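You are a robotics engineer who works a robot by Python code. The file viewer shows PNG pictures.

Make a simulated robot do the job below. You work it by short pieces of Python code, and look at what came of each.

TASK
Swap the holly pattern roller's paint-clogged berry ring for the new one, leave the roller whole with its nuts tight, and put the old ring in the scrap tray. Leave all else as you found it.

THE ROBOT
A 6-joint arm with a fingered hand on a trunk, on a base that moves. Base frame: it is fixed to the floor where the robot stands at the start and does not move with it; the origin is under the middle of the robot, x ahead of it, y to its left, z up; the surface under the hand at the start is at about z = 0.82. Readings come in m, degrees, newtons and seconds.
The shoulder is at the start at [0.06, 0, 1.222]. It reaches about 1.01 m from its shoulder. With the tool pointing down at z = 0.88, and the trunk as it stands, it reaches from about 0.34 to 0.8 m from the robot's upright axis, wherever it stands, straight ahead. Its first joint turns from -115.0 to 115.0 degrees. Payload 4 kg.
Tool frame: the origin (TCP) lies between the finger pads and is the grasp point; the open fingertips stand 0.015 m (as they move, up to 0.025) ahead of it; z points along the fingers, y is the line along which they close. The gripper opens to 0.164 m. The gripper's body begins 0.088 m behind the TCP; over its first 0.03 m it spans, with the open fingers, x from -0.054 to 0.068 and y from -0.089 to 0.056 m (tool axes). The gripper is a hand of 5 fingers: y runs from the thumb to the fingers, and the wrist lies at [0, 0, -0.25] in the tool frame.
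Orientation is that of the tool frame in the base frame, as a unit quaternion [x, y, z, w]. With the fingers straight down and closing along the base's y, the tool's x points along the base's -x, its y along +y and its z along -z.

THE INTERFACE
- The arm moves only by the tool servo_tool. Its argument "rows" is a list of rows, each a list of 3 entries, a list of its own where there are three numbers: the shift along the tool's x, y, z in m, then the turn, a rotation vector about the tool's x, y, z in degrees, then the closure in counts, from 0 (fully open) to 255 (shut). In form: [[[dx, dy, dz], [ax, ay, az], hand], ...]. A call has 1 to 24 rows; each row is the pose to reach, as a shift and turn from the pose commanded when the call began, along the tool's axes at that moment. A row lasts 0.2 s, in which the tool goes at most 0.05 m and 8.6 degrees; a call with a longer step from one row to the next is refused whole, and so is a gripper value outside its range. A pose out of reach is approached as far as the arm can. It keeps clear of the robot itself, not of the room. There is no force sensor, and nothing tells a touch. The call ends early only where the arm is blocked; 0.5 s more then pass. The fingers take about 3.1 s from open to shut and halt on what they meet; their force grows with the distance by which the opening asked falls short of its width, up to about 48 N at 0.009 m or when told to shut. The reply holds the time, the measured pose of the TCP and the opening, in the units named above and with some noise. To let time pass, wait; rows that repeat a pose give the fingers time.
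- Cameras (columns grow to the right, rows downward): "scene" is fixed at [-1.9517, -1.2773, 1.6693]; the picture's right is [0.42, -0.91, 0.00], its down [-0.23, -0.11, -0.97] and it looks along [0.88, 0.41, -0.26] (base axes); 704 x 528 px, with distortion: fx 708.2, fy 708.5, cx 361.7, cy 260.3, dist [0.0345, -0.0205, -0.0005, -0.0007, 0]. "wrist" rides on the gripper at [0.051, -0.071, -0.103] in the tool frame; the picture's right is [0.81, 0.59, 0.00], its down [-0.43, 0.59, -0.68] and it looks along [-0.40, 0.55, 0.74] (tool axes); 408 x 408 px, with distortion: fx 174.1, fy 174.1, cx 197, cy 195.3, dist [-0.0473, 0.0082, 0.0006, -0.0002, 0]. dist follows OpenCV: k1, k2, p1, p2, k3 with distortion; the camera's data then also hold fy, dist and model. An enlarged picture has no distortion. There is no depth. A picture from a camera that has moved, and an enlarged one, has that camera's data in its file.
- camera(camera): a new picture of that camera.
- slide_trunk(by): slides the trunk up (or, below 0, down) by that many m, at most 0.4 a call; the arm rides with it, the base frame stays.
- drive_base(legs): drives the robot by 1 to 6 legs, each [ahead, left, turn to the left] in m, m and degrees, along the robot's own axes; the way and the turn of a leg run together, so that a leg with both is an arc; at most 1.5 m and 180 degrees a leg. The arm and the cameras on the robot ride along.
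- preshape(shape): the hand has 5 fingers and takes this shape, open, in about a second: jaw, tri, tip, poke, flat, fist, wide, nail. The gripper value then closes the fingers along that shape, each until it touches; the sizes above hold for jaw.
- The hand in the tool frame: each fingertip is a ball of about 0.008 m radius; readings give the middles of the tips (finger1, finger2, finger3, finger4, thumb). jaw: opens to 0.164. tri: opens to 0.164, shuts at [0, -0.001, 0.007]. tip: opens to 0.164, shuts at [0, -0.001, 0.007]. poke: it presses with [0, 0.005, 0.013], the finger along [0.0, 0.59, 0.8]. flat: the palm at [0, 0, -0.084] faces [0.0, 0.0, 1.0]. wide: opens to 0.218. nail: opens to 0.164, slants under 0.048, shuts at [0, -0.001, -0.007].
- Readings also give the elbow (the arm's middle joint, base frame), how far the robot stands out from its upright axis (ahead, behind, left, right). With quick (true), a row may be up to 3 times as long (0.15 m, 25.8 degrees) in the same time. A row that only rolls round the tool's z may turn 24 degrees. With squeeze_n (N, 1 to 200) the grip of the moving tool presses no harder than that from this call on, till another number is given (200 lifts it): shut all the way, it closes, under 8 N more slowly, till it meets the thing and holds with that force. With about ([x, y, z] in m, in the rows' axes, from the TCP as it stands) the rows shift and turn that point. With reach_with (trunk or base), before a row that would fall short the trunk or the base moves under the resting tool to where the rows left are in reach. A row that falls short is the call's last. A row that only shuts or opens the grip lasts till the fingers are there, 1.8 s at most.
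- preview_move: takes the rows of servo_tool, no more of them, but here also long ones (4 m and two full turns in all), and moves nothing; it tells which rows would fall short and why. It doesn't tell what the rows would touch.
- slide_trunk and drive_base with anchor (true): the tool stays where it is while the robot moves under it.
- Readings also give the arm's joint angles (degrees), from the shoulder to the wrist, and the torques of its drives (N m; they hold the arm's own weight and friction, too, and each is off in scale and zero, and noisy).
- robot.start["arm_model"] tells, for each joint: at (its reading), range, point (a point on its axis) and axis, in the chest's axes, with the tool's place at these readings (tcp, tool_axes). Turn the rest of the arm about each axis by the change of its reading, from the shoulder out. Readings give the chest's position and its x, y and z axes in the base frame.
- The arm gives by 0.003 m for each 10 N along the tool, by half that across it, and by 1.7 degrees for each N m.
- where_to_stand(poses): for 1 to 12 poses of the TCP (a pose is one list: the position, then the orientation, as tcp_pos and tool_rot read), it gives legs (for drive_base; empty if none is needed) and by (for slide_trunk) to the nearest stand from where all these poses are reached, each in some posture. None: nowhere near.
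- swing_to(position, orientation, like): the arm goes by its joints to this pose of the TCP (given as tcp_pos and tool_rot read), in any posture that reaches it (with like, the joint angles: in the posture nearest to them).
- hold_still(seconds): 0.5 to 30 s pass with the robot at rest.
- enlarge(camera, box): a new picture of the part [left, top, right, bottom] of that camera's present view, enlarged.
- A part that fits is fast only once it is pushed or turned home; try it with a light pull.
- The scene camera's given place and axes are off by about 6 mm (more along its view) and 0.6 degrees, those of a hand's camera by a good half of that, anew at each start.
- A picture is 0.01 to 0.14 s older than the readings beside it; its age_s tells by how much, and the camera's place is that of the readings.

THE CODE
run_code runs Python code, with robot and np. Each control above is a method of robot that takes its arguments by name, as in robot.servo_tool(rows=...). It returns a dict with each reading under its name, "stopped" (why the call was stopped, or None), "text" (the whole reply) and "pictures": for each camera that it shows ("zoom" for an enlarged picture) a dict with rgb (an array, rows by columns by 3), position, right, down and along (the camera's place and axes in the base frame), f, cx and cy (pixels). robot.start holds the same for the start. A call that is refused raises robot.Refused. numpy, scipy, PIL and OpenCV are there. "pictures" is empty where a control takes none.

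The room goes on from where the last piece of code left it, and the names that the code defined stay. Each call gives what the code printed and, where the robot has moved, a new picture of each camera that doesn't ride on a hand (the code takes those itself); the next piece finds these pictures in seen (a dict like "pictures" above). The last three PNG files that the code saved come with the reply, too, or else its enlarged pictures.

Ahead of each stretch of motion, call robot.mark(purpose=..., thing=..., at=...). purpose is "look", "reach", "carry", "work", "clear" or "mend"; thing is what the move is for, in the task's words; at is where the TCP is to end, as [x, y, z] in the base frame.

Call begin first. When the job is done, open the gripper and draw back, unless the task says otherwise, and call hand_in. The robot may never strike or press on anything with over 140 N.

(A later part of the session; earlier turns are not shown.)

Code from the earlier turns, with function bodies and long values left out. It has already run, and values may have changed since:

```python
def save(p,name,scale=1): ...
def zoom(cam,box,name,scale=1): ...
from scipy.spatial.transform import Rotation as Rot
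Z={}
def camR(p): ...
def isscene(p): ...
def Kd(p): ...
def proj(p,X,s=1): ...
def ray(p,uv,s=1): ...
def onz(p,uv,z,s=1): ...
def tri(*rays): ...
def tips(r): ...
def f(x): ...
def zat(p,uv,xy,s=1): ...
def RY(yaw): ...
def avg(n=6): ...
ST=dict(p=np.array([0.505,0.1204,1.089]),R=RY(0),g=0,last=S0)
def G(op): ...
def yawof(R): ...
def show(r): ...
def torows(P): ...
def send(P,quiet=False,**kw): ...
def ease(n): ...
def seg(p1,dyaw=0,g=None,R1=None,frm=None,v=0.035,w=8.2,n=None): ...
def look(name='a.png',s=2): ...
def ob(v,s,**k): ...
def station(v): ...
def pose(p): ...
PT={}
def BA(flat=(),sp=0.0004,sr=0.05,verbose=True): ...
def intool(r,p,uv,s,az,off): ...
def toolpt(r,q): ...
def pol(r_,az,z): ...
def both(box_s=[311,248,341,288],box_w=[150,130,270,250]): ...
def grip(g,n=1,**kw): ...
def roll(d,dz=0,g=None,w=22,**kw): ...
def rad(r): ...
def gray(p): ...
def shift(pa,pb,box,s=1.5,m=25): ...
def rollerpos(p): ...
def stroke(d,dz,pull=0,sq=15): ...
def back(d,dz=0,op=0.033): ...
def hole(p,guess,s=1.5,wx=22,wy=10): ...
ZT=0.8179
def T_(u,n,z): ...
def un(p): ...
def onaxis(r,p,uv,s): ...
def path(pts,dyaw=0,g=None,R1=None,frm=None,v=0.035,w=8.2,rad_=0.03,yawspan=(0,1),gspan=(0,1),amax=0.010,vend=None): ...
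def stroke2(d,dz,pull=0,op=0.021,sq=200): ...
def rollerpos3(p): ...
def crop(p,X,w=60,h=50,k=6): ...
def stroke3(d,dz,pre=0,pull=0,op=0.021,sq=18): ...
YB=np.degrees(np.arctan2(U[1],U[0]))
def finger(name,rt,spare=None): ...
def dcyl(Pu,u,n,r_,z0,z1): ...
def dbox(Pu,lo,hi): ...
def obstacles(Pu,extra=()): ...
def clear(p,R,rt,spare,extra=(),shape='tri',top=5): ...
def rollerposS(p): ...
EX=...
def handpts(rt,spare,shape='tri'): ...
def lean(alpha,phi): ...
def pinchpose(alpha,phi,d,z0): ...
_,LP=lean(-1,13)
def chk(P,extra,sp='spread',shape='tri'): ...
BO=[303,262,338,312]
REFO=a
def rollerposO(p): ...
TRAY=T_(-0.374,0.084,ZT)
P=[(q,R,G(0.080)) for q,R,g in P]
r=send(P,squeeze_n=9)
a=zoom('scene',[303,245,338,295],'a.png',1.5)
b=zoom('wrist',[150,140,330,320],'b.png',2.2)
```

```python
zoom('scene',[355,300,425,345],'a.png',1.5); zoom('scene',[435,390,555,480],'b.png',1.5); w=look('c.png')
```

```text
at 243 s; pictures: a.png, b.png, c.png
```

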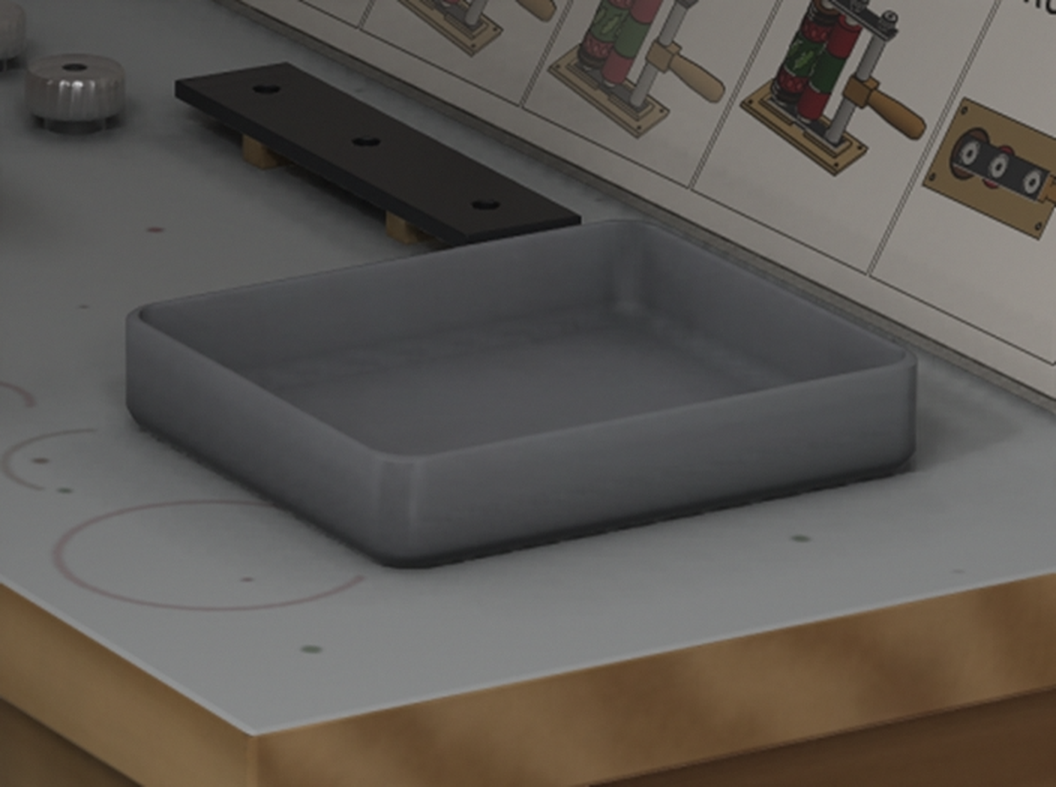

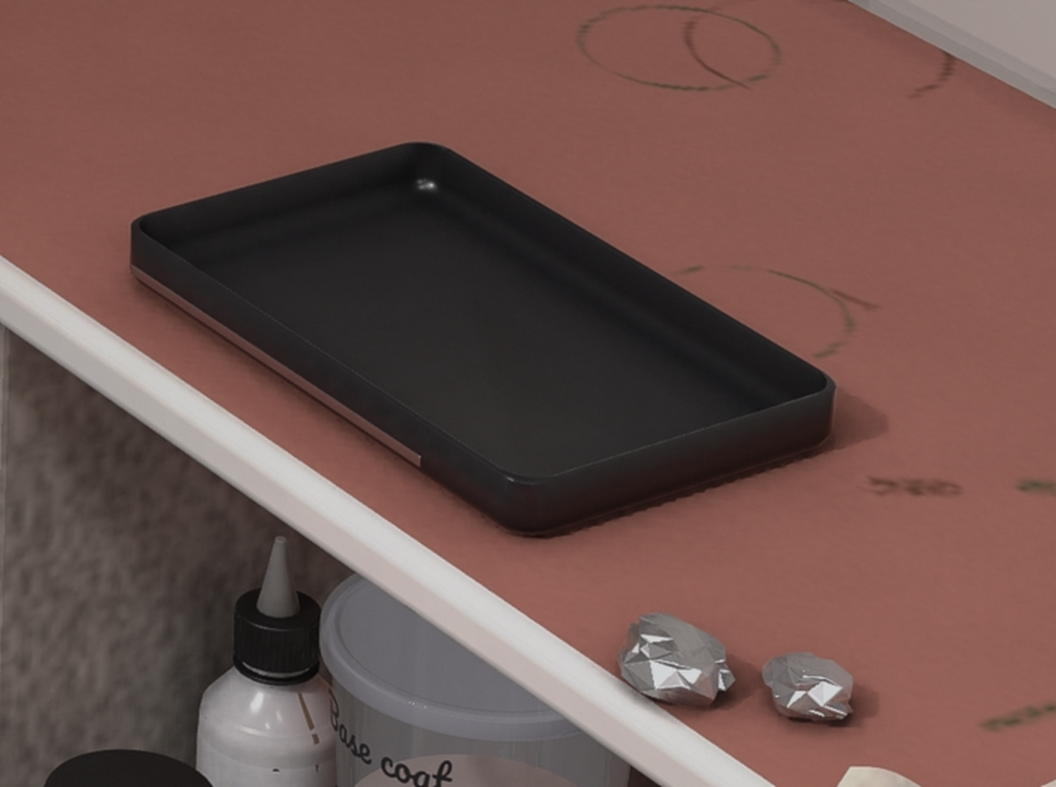

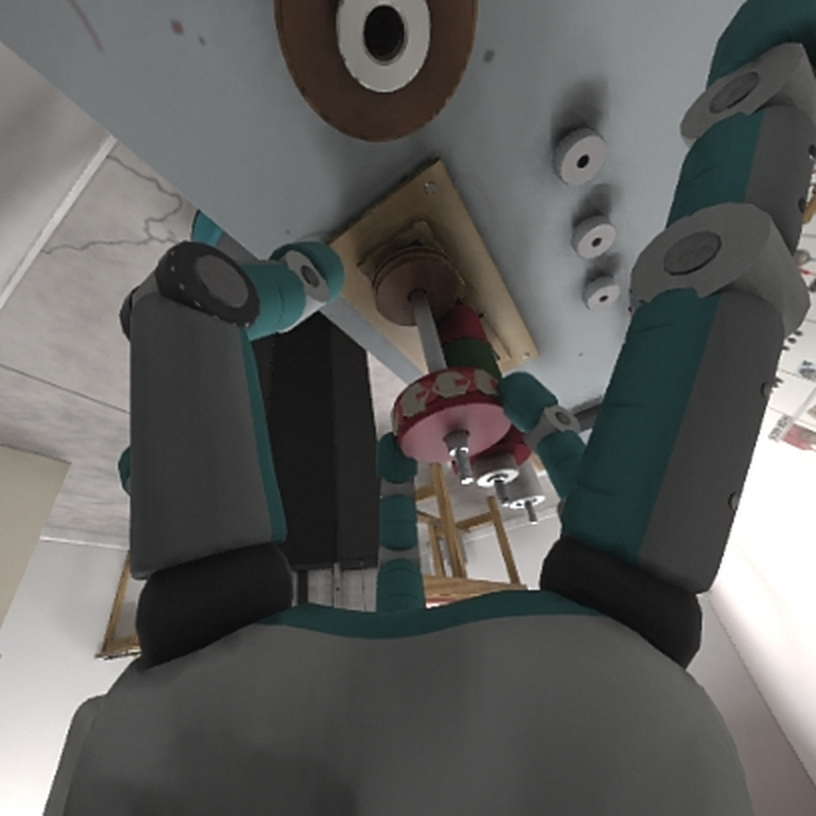

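```python
Z['tray']=zoom('scene',[355,300,425,345],'a.png',1.5)
cb=onz(Z['tray'],(400,568),ZT,1.5); h=zat(Z['tray'],(400,461),cb,1.5)[2]; print(un(cb),h)
print([un(onz(Z['tray'],uv,h,1.5)) for uv in [(115,312),(392,467),(932,357),(632,216)]])
EX2=EX+[('traywall',lambda Pu:np.maximum(dbox(Pu,[-0.437,0.008,0.81],[-0.309,0.162,0.847]),-dbox(Pu,[-0.433,0.012,0.821],[-0.313,0.158,0.95]))),
        ('bar',lambda Pu:dbox(Pu,[-0.277,0.13,0.82],[-0.125,0.167,0.831]))]
RT,_=lean(-1,4); pT=T_(-0.372,0.082,0.840)-RT.apply([0,0.040,0.007]); cT=pT-np.array([0,-0.002,0.0016]); p=ST['p']
P=path([[p[0],p[1],1.035],[cT[0],cT[1],1.02],cT+[0,0,0.03]],R1=RT,yawspan=(0.3,0.9),rad_=0.045,v=0.03,amax=0.005)
print(len(P),chk(P,EX2),clear(pT,RT,0.048,'spread',EX2),clear(pT,RT,0.06,'relaxed',EX2))
print([np.round(un(q),3).tolist() for q,R,g in P[:9]])
```

```text
[-0.4422  0.0108  0.8179] 0.844087037370638
[array([-0.3159,  0.0066,  0.8441]), array([-0.4448,  0.0069,  0.8441]), array([-0.441 ,  0.1593,  0.8441]), array([-0.3144,  0.1549,  0.8441])]
25 [((13.1, 'f2', 'rod'), 0), ((13.1, 'f2', 'rod'), 1), ((15.2, 'f2', 'stud'), 2), ((19.7, 'th', 'traywall'), 24), ((21.9, 'f2', 'stud'), 3)] [(5.8, 'th', 'table'), (8.7, 'f2', 'traywall'), (8.7, 'f3', 'traywall'), (11.8, 'f2', 'table'), (11.8, 'f3', 'table')] [(-1.6, 'f1', 'traywall'), (3.5, 'f4', 'traywall'), (4.9, 'th', 'table'), (8.1, 'f1', 'table'), (8.1, 'f4', 'table')]
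[[0.044, -0.002, 0.95], [0.044, -0.002, 0.96], [0.044, -0.002, 0.974], [0.044, -0.002, 0.993], [0.039, -0.001, 1.016], [0.016, 0.004, 1.032], [-0.013, 0.011, 1.033], [-0.042, 0.017, 1.032], [-0.071, 0.023, 1.03]]
at 243 s; pictures: a.png
```

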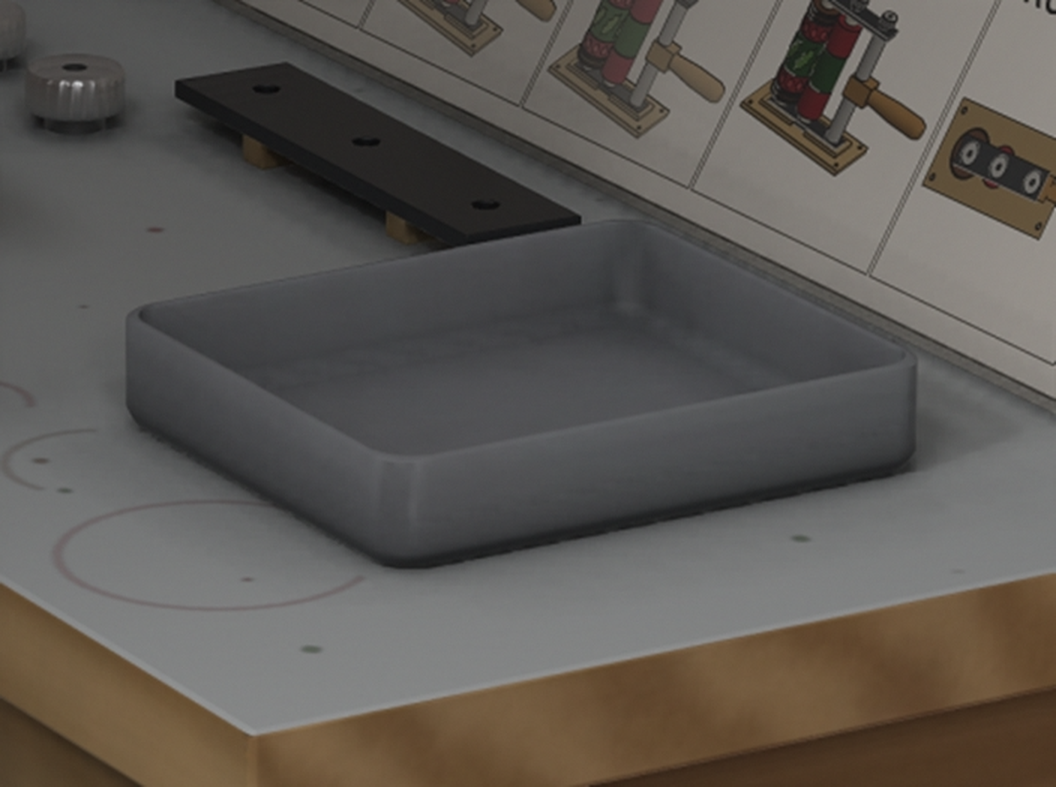

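```python
r=send(P); print(r['fingertips'])
a=zoom('scene',[355,280,425,345],'a.png',1.5); b=zoom('wrist',[150,140,330,320],'b.png',2.2)
```

```text
t 250.2 stop None tcp [0.3302, -0.3014, 0.8742] err mm [-1.1 -2.6  1.6] rot err [-0.09 -0.01  0.09] open 0.0804
  j [45.7, 33.9, 0.0, 126.6, -12.1, 19.0, 90.2] tq [0.88, -17.63, 0.68, -3.62, 0.22, -0.07, -0.12]
[[0.1139, -0.0368, -0.0115], [0.0308, 0.039, 0.007], [-0.0299, 0.0377, 0.0067], [-0.1136, -0.0367, -0.0114], [-0.0003, -0.048, 0.0073]]
at 250 s; pictures: scene, a.png, b.png
```

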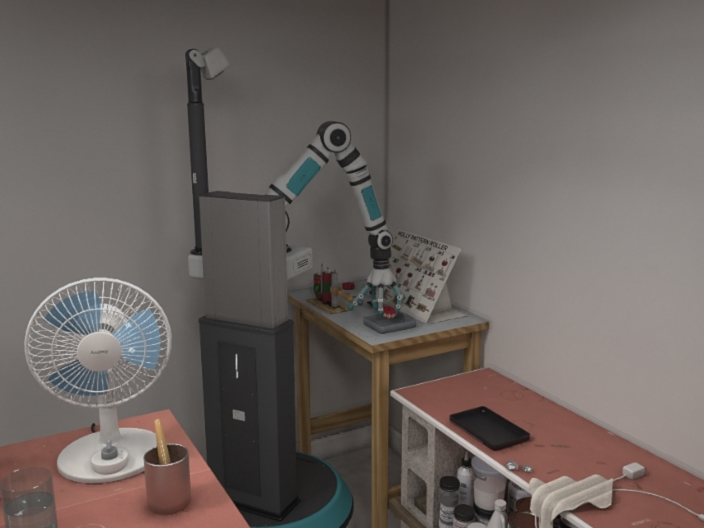

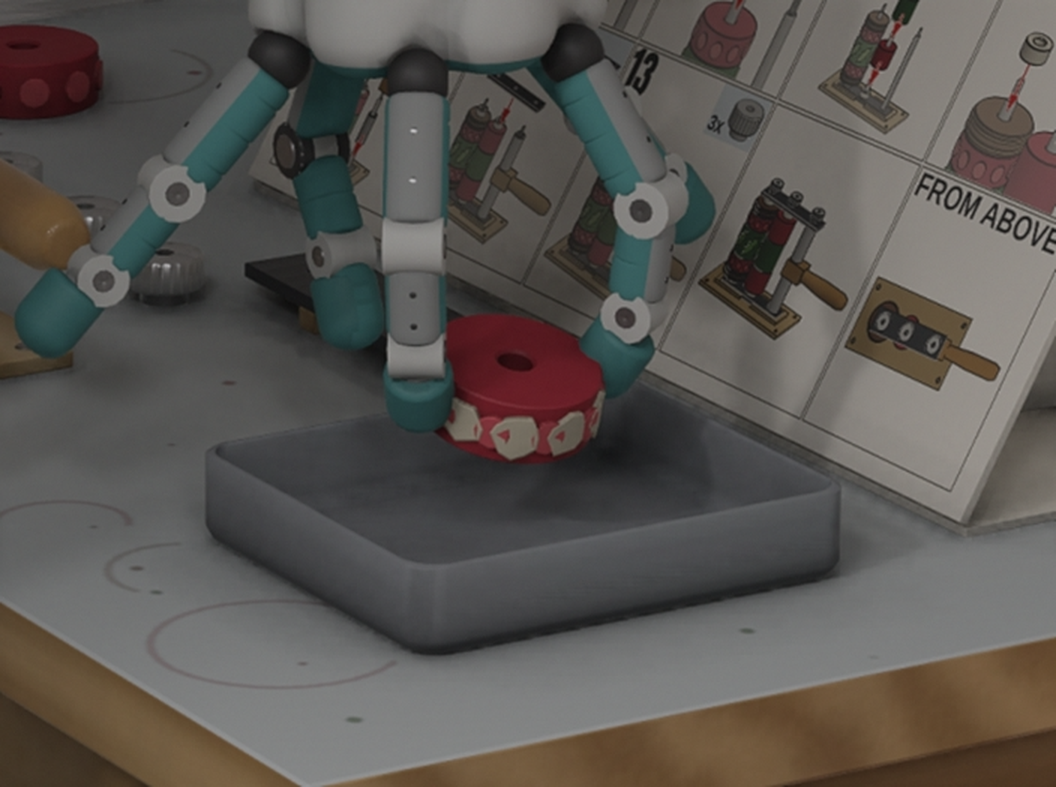

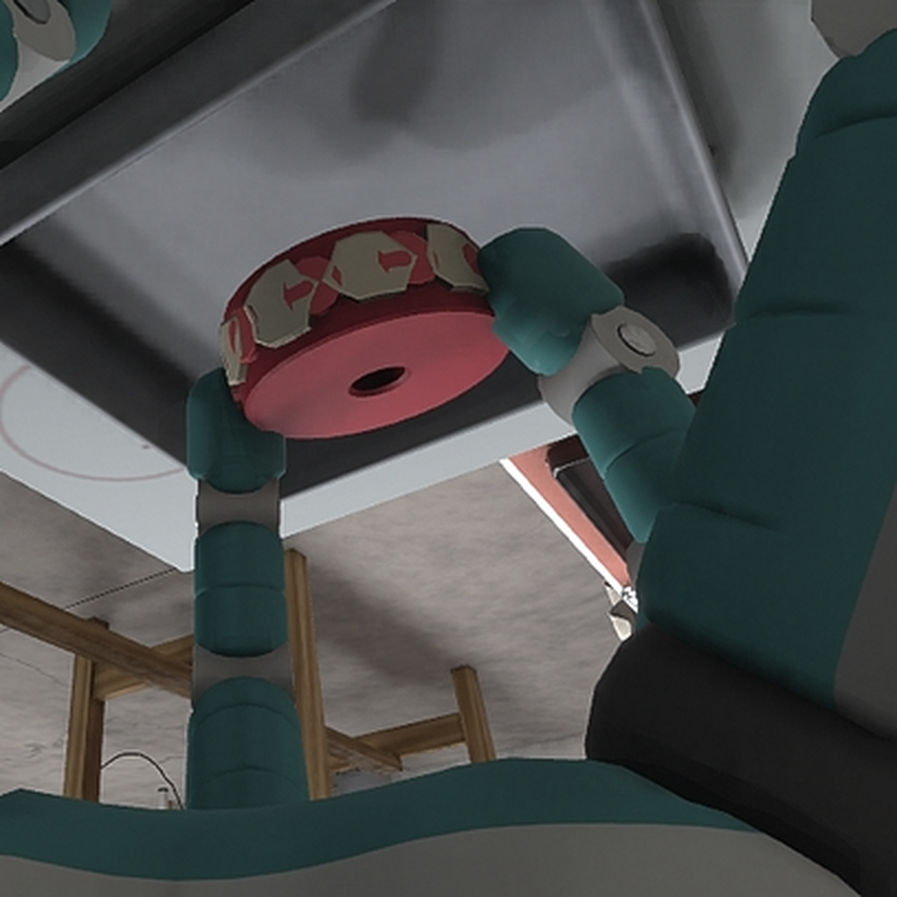

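```python
P=seg(cT,n=5); r=send(P)
robot.mark(purpose='clear',thing='paint-clogged berry ring',at=[round(float(x),4) for x in pT])
r=send([(ST['p'],ST['R'],G(0.092)),(ST['p'],ST['R'],G(0.108))]); print(r['fingertips'])
a=zoom('scene',[355,280,425,345],'a.png',1.5); b=zoom('wrist',[150,140,330,320],'b.png',2.2)
```

```text
t 251.6 stop None tcp [0.3311, -0.301, 0.8459] err mm [-0.2 -2.2  3.3] rot err [-0.31  0.05 -0.01] open 0.0799
  j [45.5, 38.6, 0.0, 125.2, -15.3, 15.8, 93.8] tq [0.86, -16.48, 0.85, -2.67, 0.2, 0.04, -0.07]
t 253.7 stop None tcp [0.3314, -0.3001, 0.8449] err mm [ 0.1 -1.3  2.3] rot err [ 0.03 -0.05  0.13] open 0.1042
  j [45.6, 38.7, 0.0, 125.2, -14.5, 15.7, 92.9] tq [0.96, -18.52, 0.76, -3.04, 0.26, -0.04, -0.09]
[[0.1139, -0.0368, -0.0115], [0.0246, 0.0677, 0.0031], [-0.0274, 0.0408, 0.0068], [-0.1136, -0.0367, -0.0114], [-0.0001, -0.0619, 0.0072]]
at 254 s; pictures: scene, a.png, b.png
```

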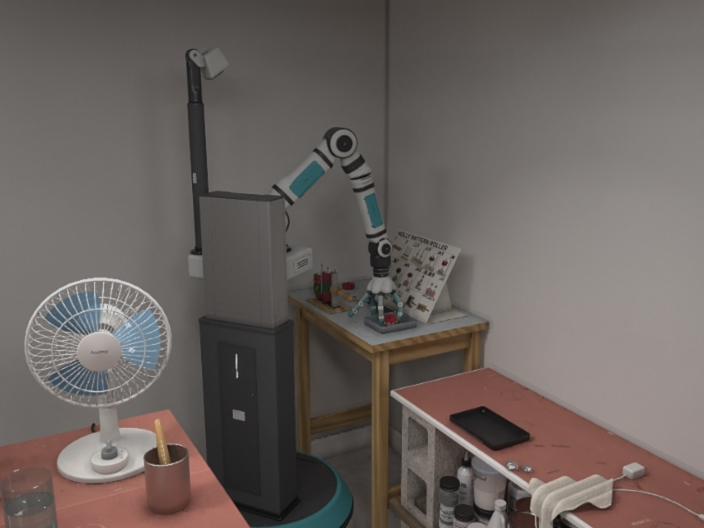

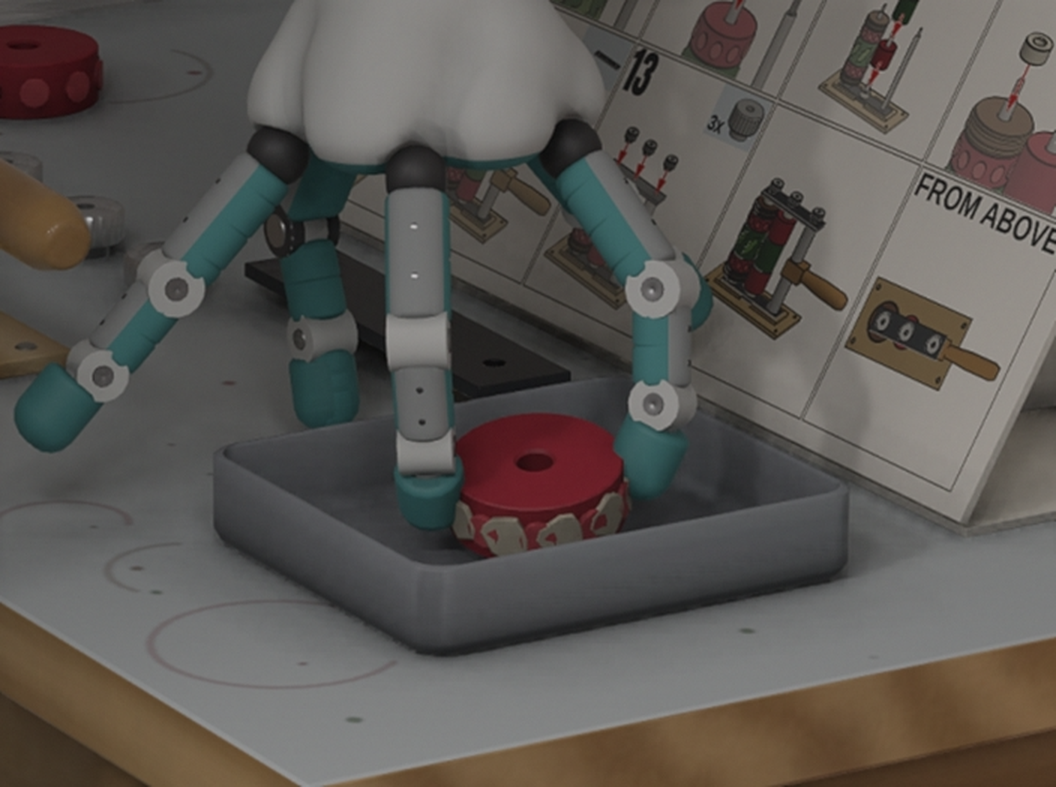

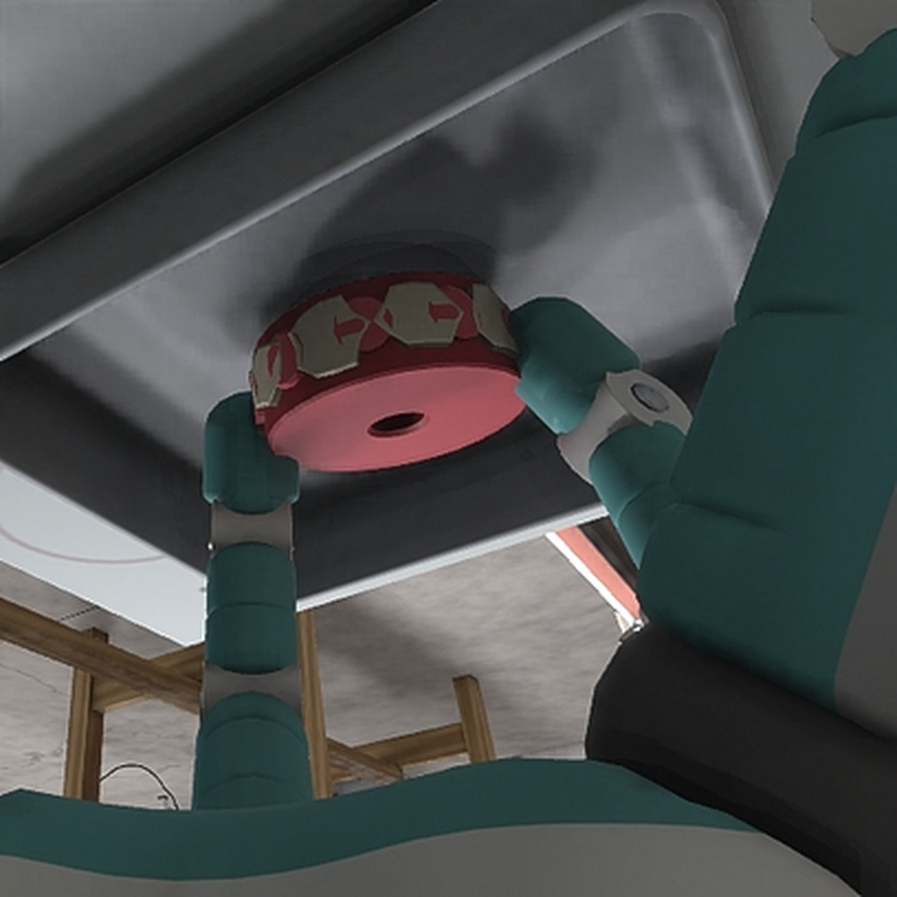

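```python
r=send([(ST['p'],ST['R'],G(0.135))]); print(r['fingertips'])
a=zoom('scene',[355,280,425,345],'a.png',1.5); b=zoom('wrist',[150,140,330,320],'b.png',2.2)
```

```text
t 256.1 stop None tcp [0.3314, -0.3001, 0.8451] err mm [ 0.1 -1.3  2.5] rot err [ 0.03 -0.05  0.13] open 0.1331
  j [45.6, 38.7, 0.0, 125.2, -14.7, 15.7, 93.0] tq [0.78, -18.15, 0.82, -3.09, 0.19, -0.07, -0.09]
[[0.1139, -0.0368, -0.0115], [0.044, 0.0618, 0.0054], [-0.0445, 0.0602, 0.0072], [-0.1136, -0.0367, -0.0114], [-0.0001, -0.0748, 0.0071]]
at 256 s; pictures: scene, a.png, b.png
```

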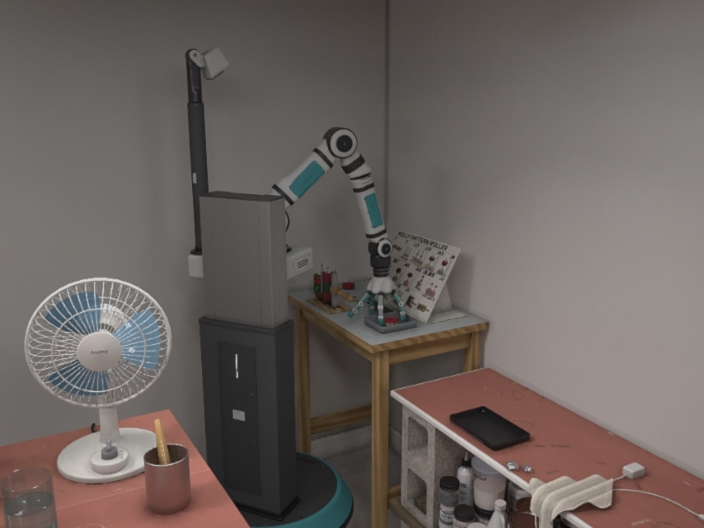

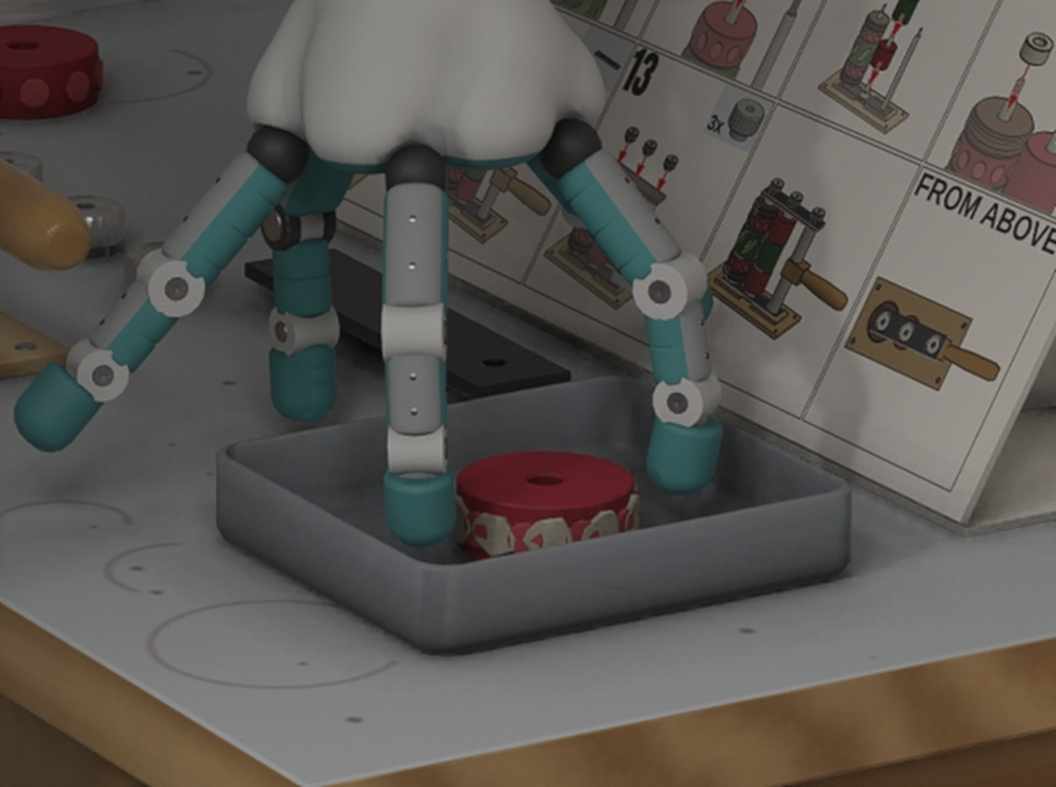

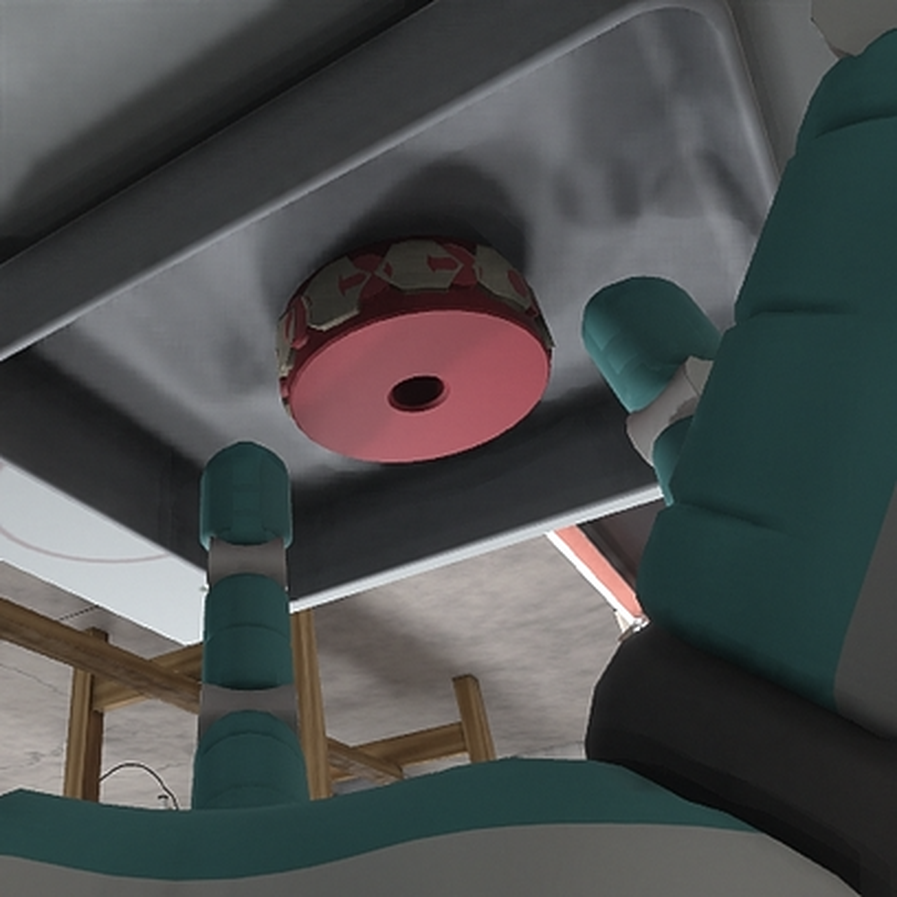

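```python
NEW=PT['new'].copy(); NU=un(NEW); print(NU)
EXN=[e for e in EX if e[0]!='new']
def vert(alpha): return RY(YB-alpha+90)
for al in range(150,231,10):
    p=np.array([NEW[0],NEW[1],0.838]); 
    f_=lambda L:[x for x in L if x[2]!='table'][:2]
    print(al,f_(clear(p,vert(al),0.041,'spread',EXN,top=12)),f_(clear(p,vert(al),0.032,'relaxed',EXN,top=12)))
```

```text
[0.1179 0.1831 0.8381]
150 [(10.6, 'f1', 'nut1'), (24.5, 'f3', 'wall')] [(24.4, 'f1', 'nut1'), (28.7, 'f3', 'wall')]
160 [(26.6, 'f3', 'wall'), (27.8, 'f1', 'nut1')] [(30.6, 'f3', 'wall'), (35.5, 'f1', 'nut1')]
170 [(27.5, 'f1', 'stack'), (29.7, 'f1', 'jig')] [(31.8, 'f1', 'stack'), (34.3, 'f3', 'wall')]
180 [(7.0, 'f1', 'stack'), (22.0, 'f1', 'stacksp')] [(17.8, 'f1', 'stack'), (32.8, 'f1', 'stacksp')]
190 [(-12.3, 'f1', 'stack'), (2.7, 'f1', 'stacksp')] [(7.4, 'f1', 'stack'), (22.4, 'f1', 'stacksp')]
200 [(-22.1, 'f1', 'stack'), (-7.1, 'f1', 'stacksp')] [(3.8, 'f1', 'stack'), (18.8, 'f1', 'stacksp')]
210 [(-9.1, 'f1', 'stack'), (5.9, 'f1', 'stacksp')] [(8.8, 'f1', 'stack'), (23.8, 'f1', 'stacksp')]
220 [(7.6, 'f4', 'card'), (10.6, 'f1', 'stack')] [(20.1, 'f1', 'stack'), (28.5, 'f2', 'wall')]
230 [(-1.7, 'f4', 'card'), (24.4, 'f1', 'wall')] [(22.4, 'f4', 'card'), (30.1, 'f2', 'wall')]
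at 256 s; pictures: none, as the robot has not moved
```

```python
tg=np.array([NEW[0],NEW[1],0.838]); OFF=np.array([0.0003,-0.0022,0.0018]); c=tg-OFF; p=ST['p']
robot.mark(purpose='reach',thing='new berry ring',at=[round(float(x),4) for x in tg])
RN=vert(165)
P=path([[p[0],p[1],1.03],[c[0],c[1],1.03],[c[0],c[1],0.875]],dyaw=194,yawspan=(0.18,0.80),g=G(0.068),gspan=(0.15,0.5),rad_=0.06,v=0.04)
# blend the remaining 4 degrees of lean out along the way
Rerr=(RN*P[-1][1].inv()).as_rotvec(); n=len(P)
P=[(q,Rot.from_rotvec(Rerr*min(1,max(0,(i-3)/(n-8))))*R,g) for i,(q,R,g) in enumerate(P)]
print(n,np.degrees(Rerr),chk(P,EX2),max((P[i+1][1]*P[i][1].inv()).magnitude() for i in range(n-1))*57.3)
```

```text
37 [-3.745   1.4052  0.    ] [((10.9, 'th', 'table'), 0), ((15.5, 'f3', 'traywall'), 1), ((24.1, 'f2', 'new'), 36), ((27.9, 'f3', 'wall'), 32), ((27.9, 'f3', 'wall'), 33)] 8.10989461031079
at 256 s; pictures: none, as the robot has not moved
```

```python
r=send(P); print(r['fingertips'])
a=zoom('scene',[325,262,375,307],'a.png',1.5); b=zoom('wrist',[140,100,270,230],'b.png',2.2)
```

```text
t 264.9 stop None tcp [0.6745, 0.0048, 0.8765] err mm [-0.7 -3.   1.5] rot err [-0.21  0.15 -0.05] open 0.0702
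  j [-0.4, 54.2, 0.0, 82.7, -0.2, 43.1, -68.8] tq [0.59, -25.71, 0.66, -6.6, 0.13, -0.12, -0.05]
[[0.1114, -0.0355, -0.0085], [0.0251, 0.0344, 0.0056], [-0.0252, 0.0342, 0.0055], [-0.1126, -0.0359, -0.0102], [-0.0001, -0.0424, 0.0057]]
at 265 s; pictures: scene, a.png, b.png
```

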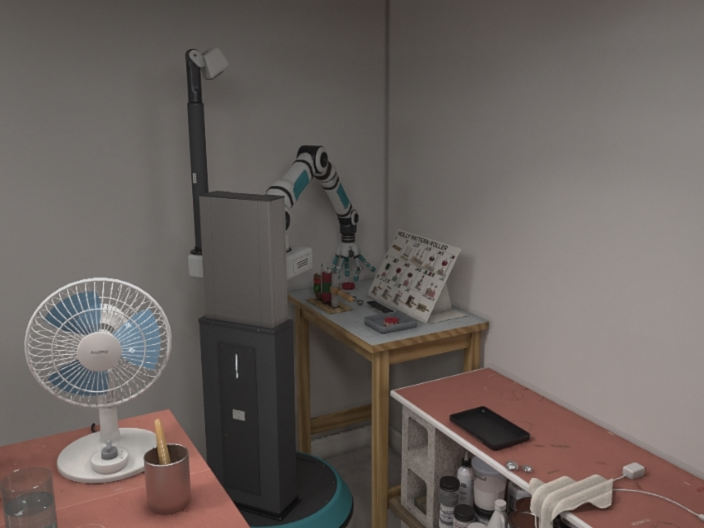

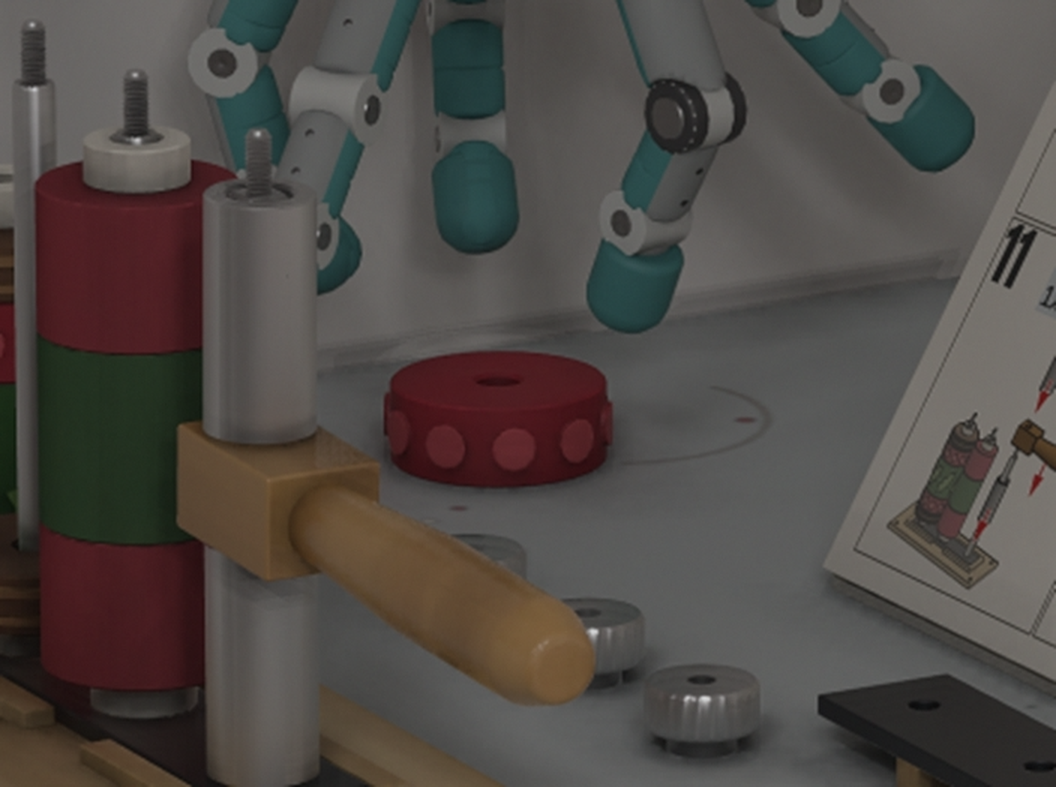

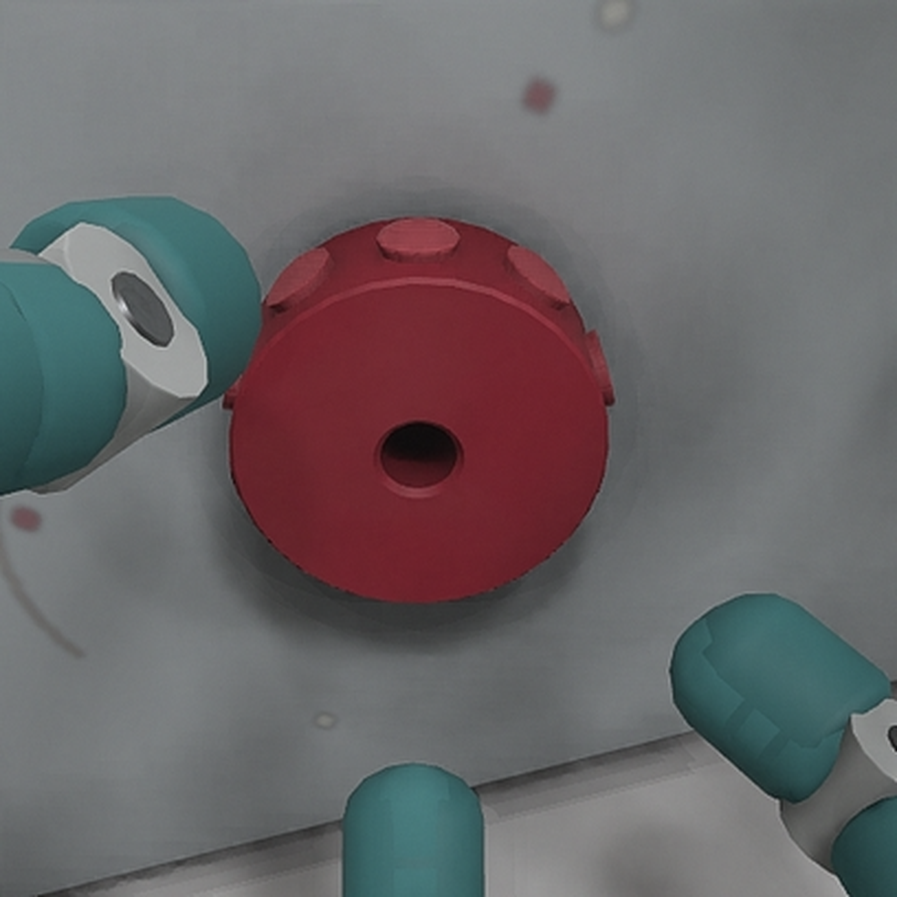

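```python
X_,e=tri(ray(b,(419.5,458),2.2),ray(a,(498,381),1.5)); print(X_,e,onz(b,(419.5,458),0.838,2.2))
Xn=onz(b,(419.5,458),0.838,2.2); err=np.array(r['tcp_pos'])-ST['p']
c=np.array([Xn[0],Xn[1],0.8392])-err
r=send(seg(c,n=4)); b0=zoom('wrist',[130,120,280,270],'c.png',2.2)
r=grip(G(0.044),squeeze_n=12); print(r['fingertips'])
a=zoom('scene',[325,262,375,307],'a.png',1.5); b=zoom('wrist',[130,120,280,270],'b.png',2.2); NEWGRIP=dict(r=r,w=b)
```

```text
[0.6763 0.0056 0.8374] [0.0003, 0.0003] [0.6761 0.0051 0.838 ]
t 266.2 stop None tcp [0.6771, 0.0058, 0.8394] err mm [ 0.3 -2.3  1.7] rot err [-0.21  0.15 -0.05] open 0.0702
  j [-0.5, 58.8, 0.0, 80.5, -0.2, 40.8, -68.7] tq [1.06, -25.82, 0.66, -6.61, 0.21, 0.1, -0.13]
t 267.5 stop None tcp [0.6772, 0.0057, 0.8393] err mm [ 0.4 -2.4  1.6] rot err [-0.21  0.15 -0.05] open 0.0527
  j [-0.5, 58.8, 0.0, 80.5, -0.2, 40.8, -68.7] tq [0.94, -26.27, 0.82, -6.31, 0.22, -0.01, -0.07]
[[0.1015, -0.0325, -0.0021], [0.0198, 0.027, 0.0063], [-0.0198, 0.0261, 0.0057], [-0.104, -0.0343, -0.0019], [-0.0006, -0.0334, 0.0052]]
at 267 s; pictures: scene, c.png, a.png, b.png
```

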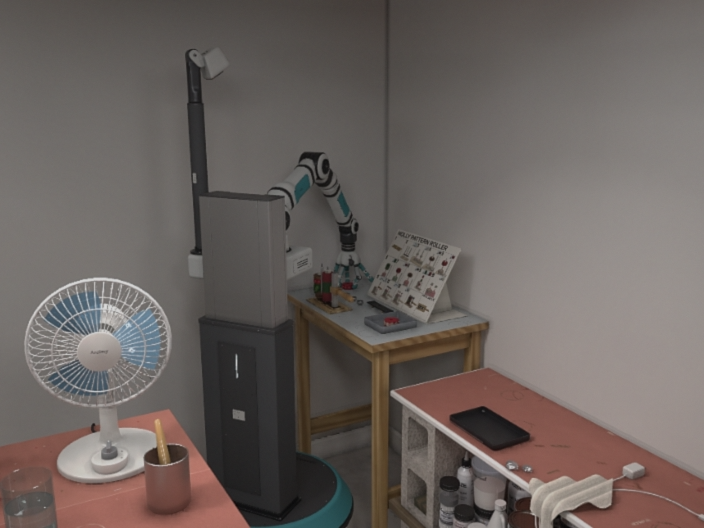

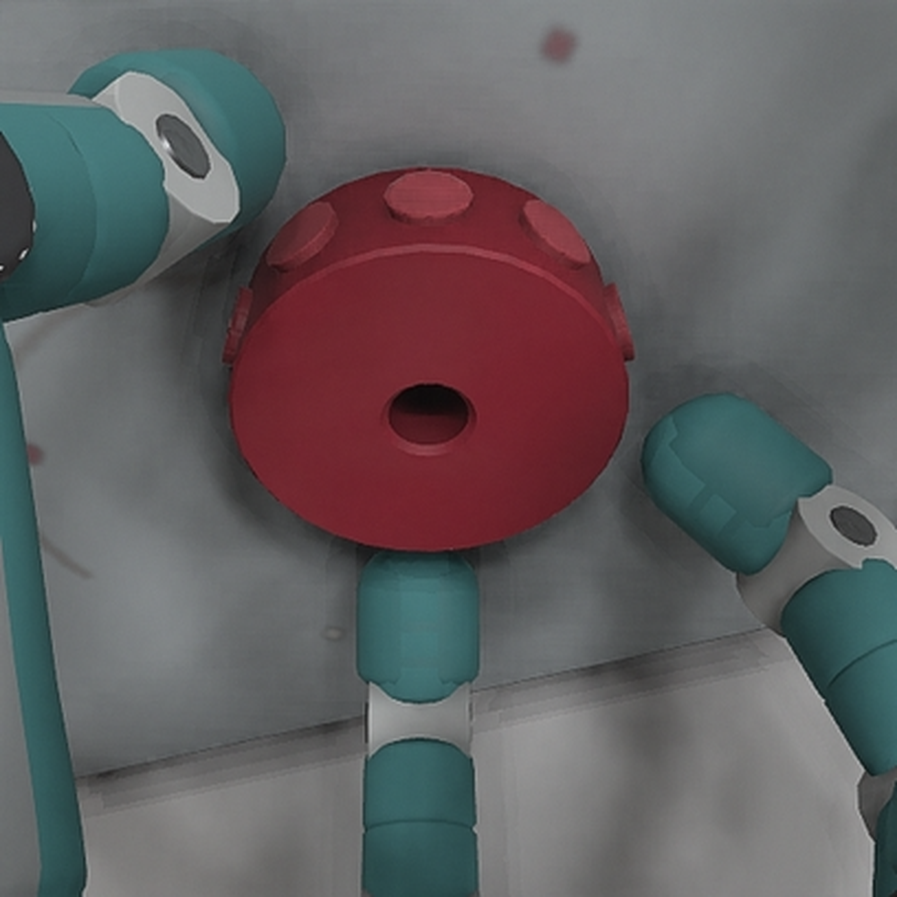

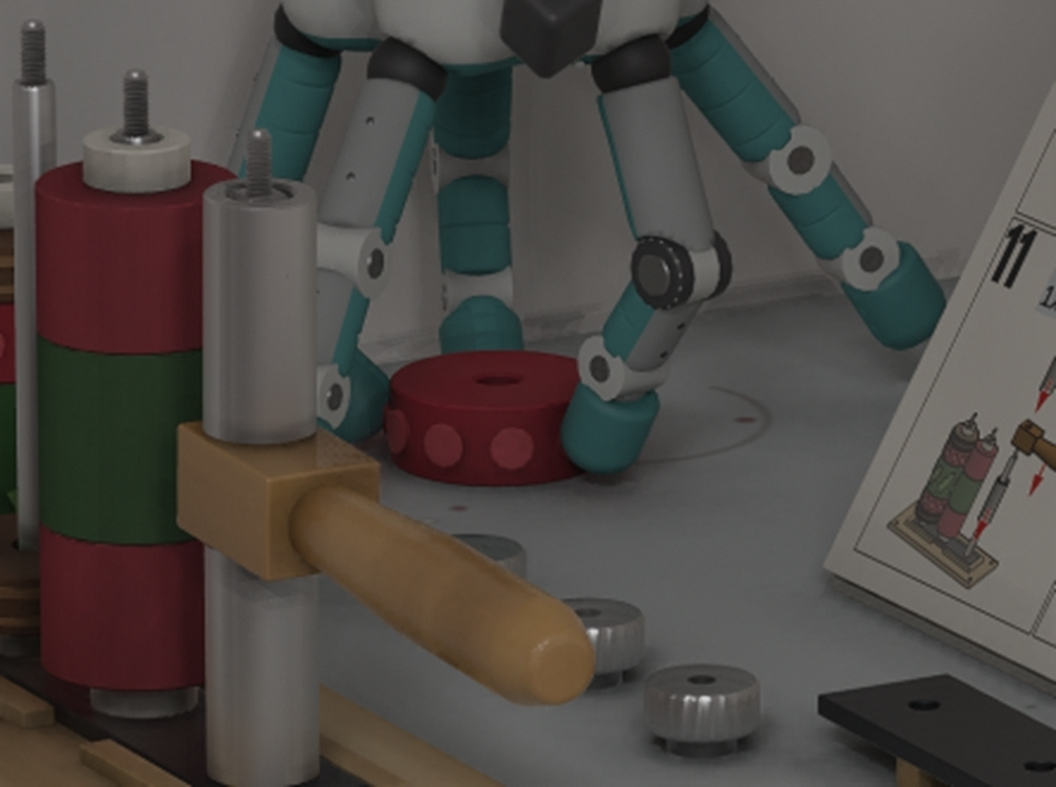

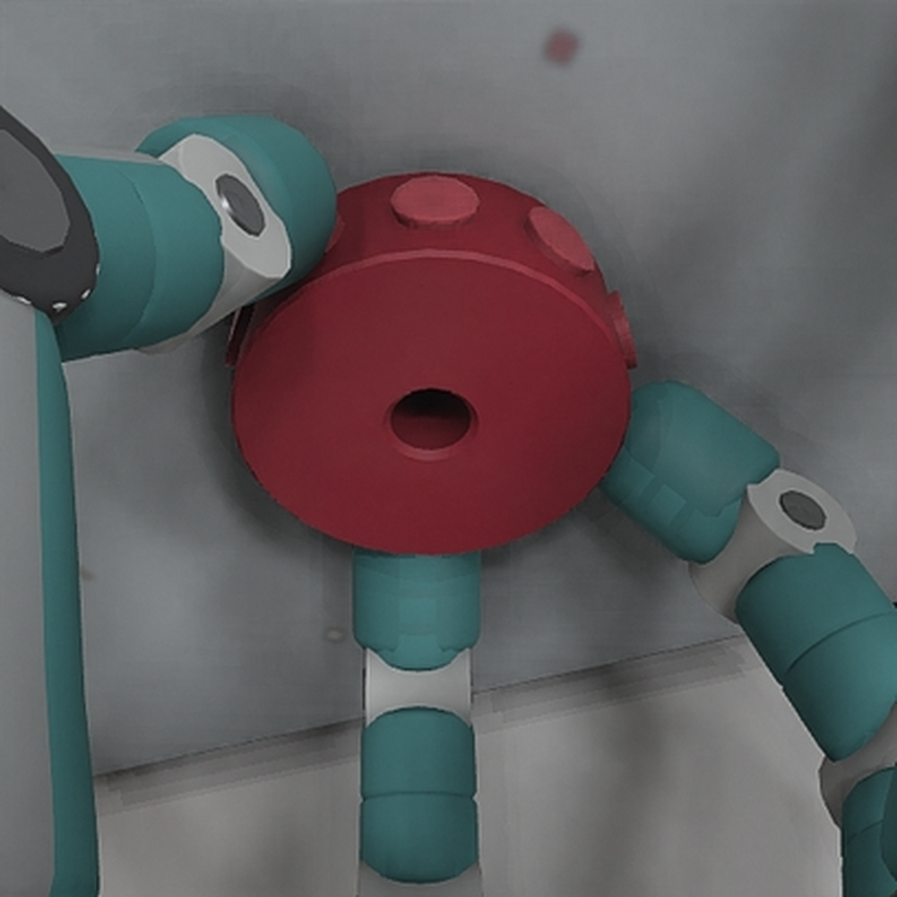

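```python
AX=np.array([0.4582,0.0166,0]); OFF=np.array([-0.0003,-0.0028,0.0016])
robot.mark(purpose='carry',thing='new berry ring',at=[0.458,0.0166,0.897])
p=ST['p']; c=AX+[0,0,1.0035]-OFF
P=path([[p[0],p[1],1.04],[c[0],c[1],1.04],c],R1=vert(226),yawspan=(0.45,0.9),rad_=0.05,v=0.032,amax=0.007,vend=(0.01,0.006))
print(len(P),chk(P,EXN,'relaxed'),chk(P,EXN))
r=send(P); print(r['fingertips'])
BH=[309,245,339,285]
a=zoom('scene',BH,'a.png',1.5); b=zoom('wrist',[120,90,290,260],'b.png',2.2)
```

```text
20 [((9.6, 'f2', 'table'), 0), ((21.9, 'f2', 'table'), 1), ((22.9, 'th', 'stud'), 19), ((26.0, 'th', 'stud'), 18), ((30.3, 'th', 'stud'), 17)] [((9.6, 'f2', 'table'), 0), ((21.9, 'f2', 'table'), 1), ((22.9, 'th', 'stud'), 19), ((26.0, 'th', 'stud'), 18), ((30.3, 'th', 'stud'), 17)]
t 271.8 stop None tcp [0.4576, 0.0167, 1.004] err mm [-0.9 -2.7  2.1] rot err [-0.01  0.16  0.  ] open 0.0527
  j [-2.5, 14.1, 0.0, 129.0, 0.1, 37.1, -6.0] tq [0.59, -14.66, 0.71, -6.02, 0.18, -0.05, -0.05]
[[0.0891, -0.0295, 0.0052], [0.0198, 0.027, 0.0063], [-0.0188, 0.0269, 0.0061], [-0.0992, -0.0327, -0.0001], [-0.0006, -0.0334, 0.0052]]
at 272 s; pictures: scene, a.png, b.png
```

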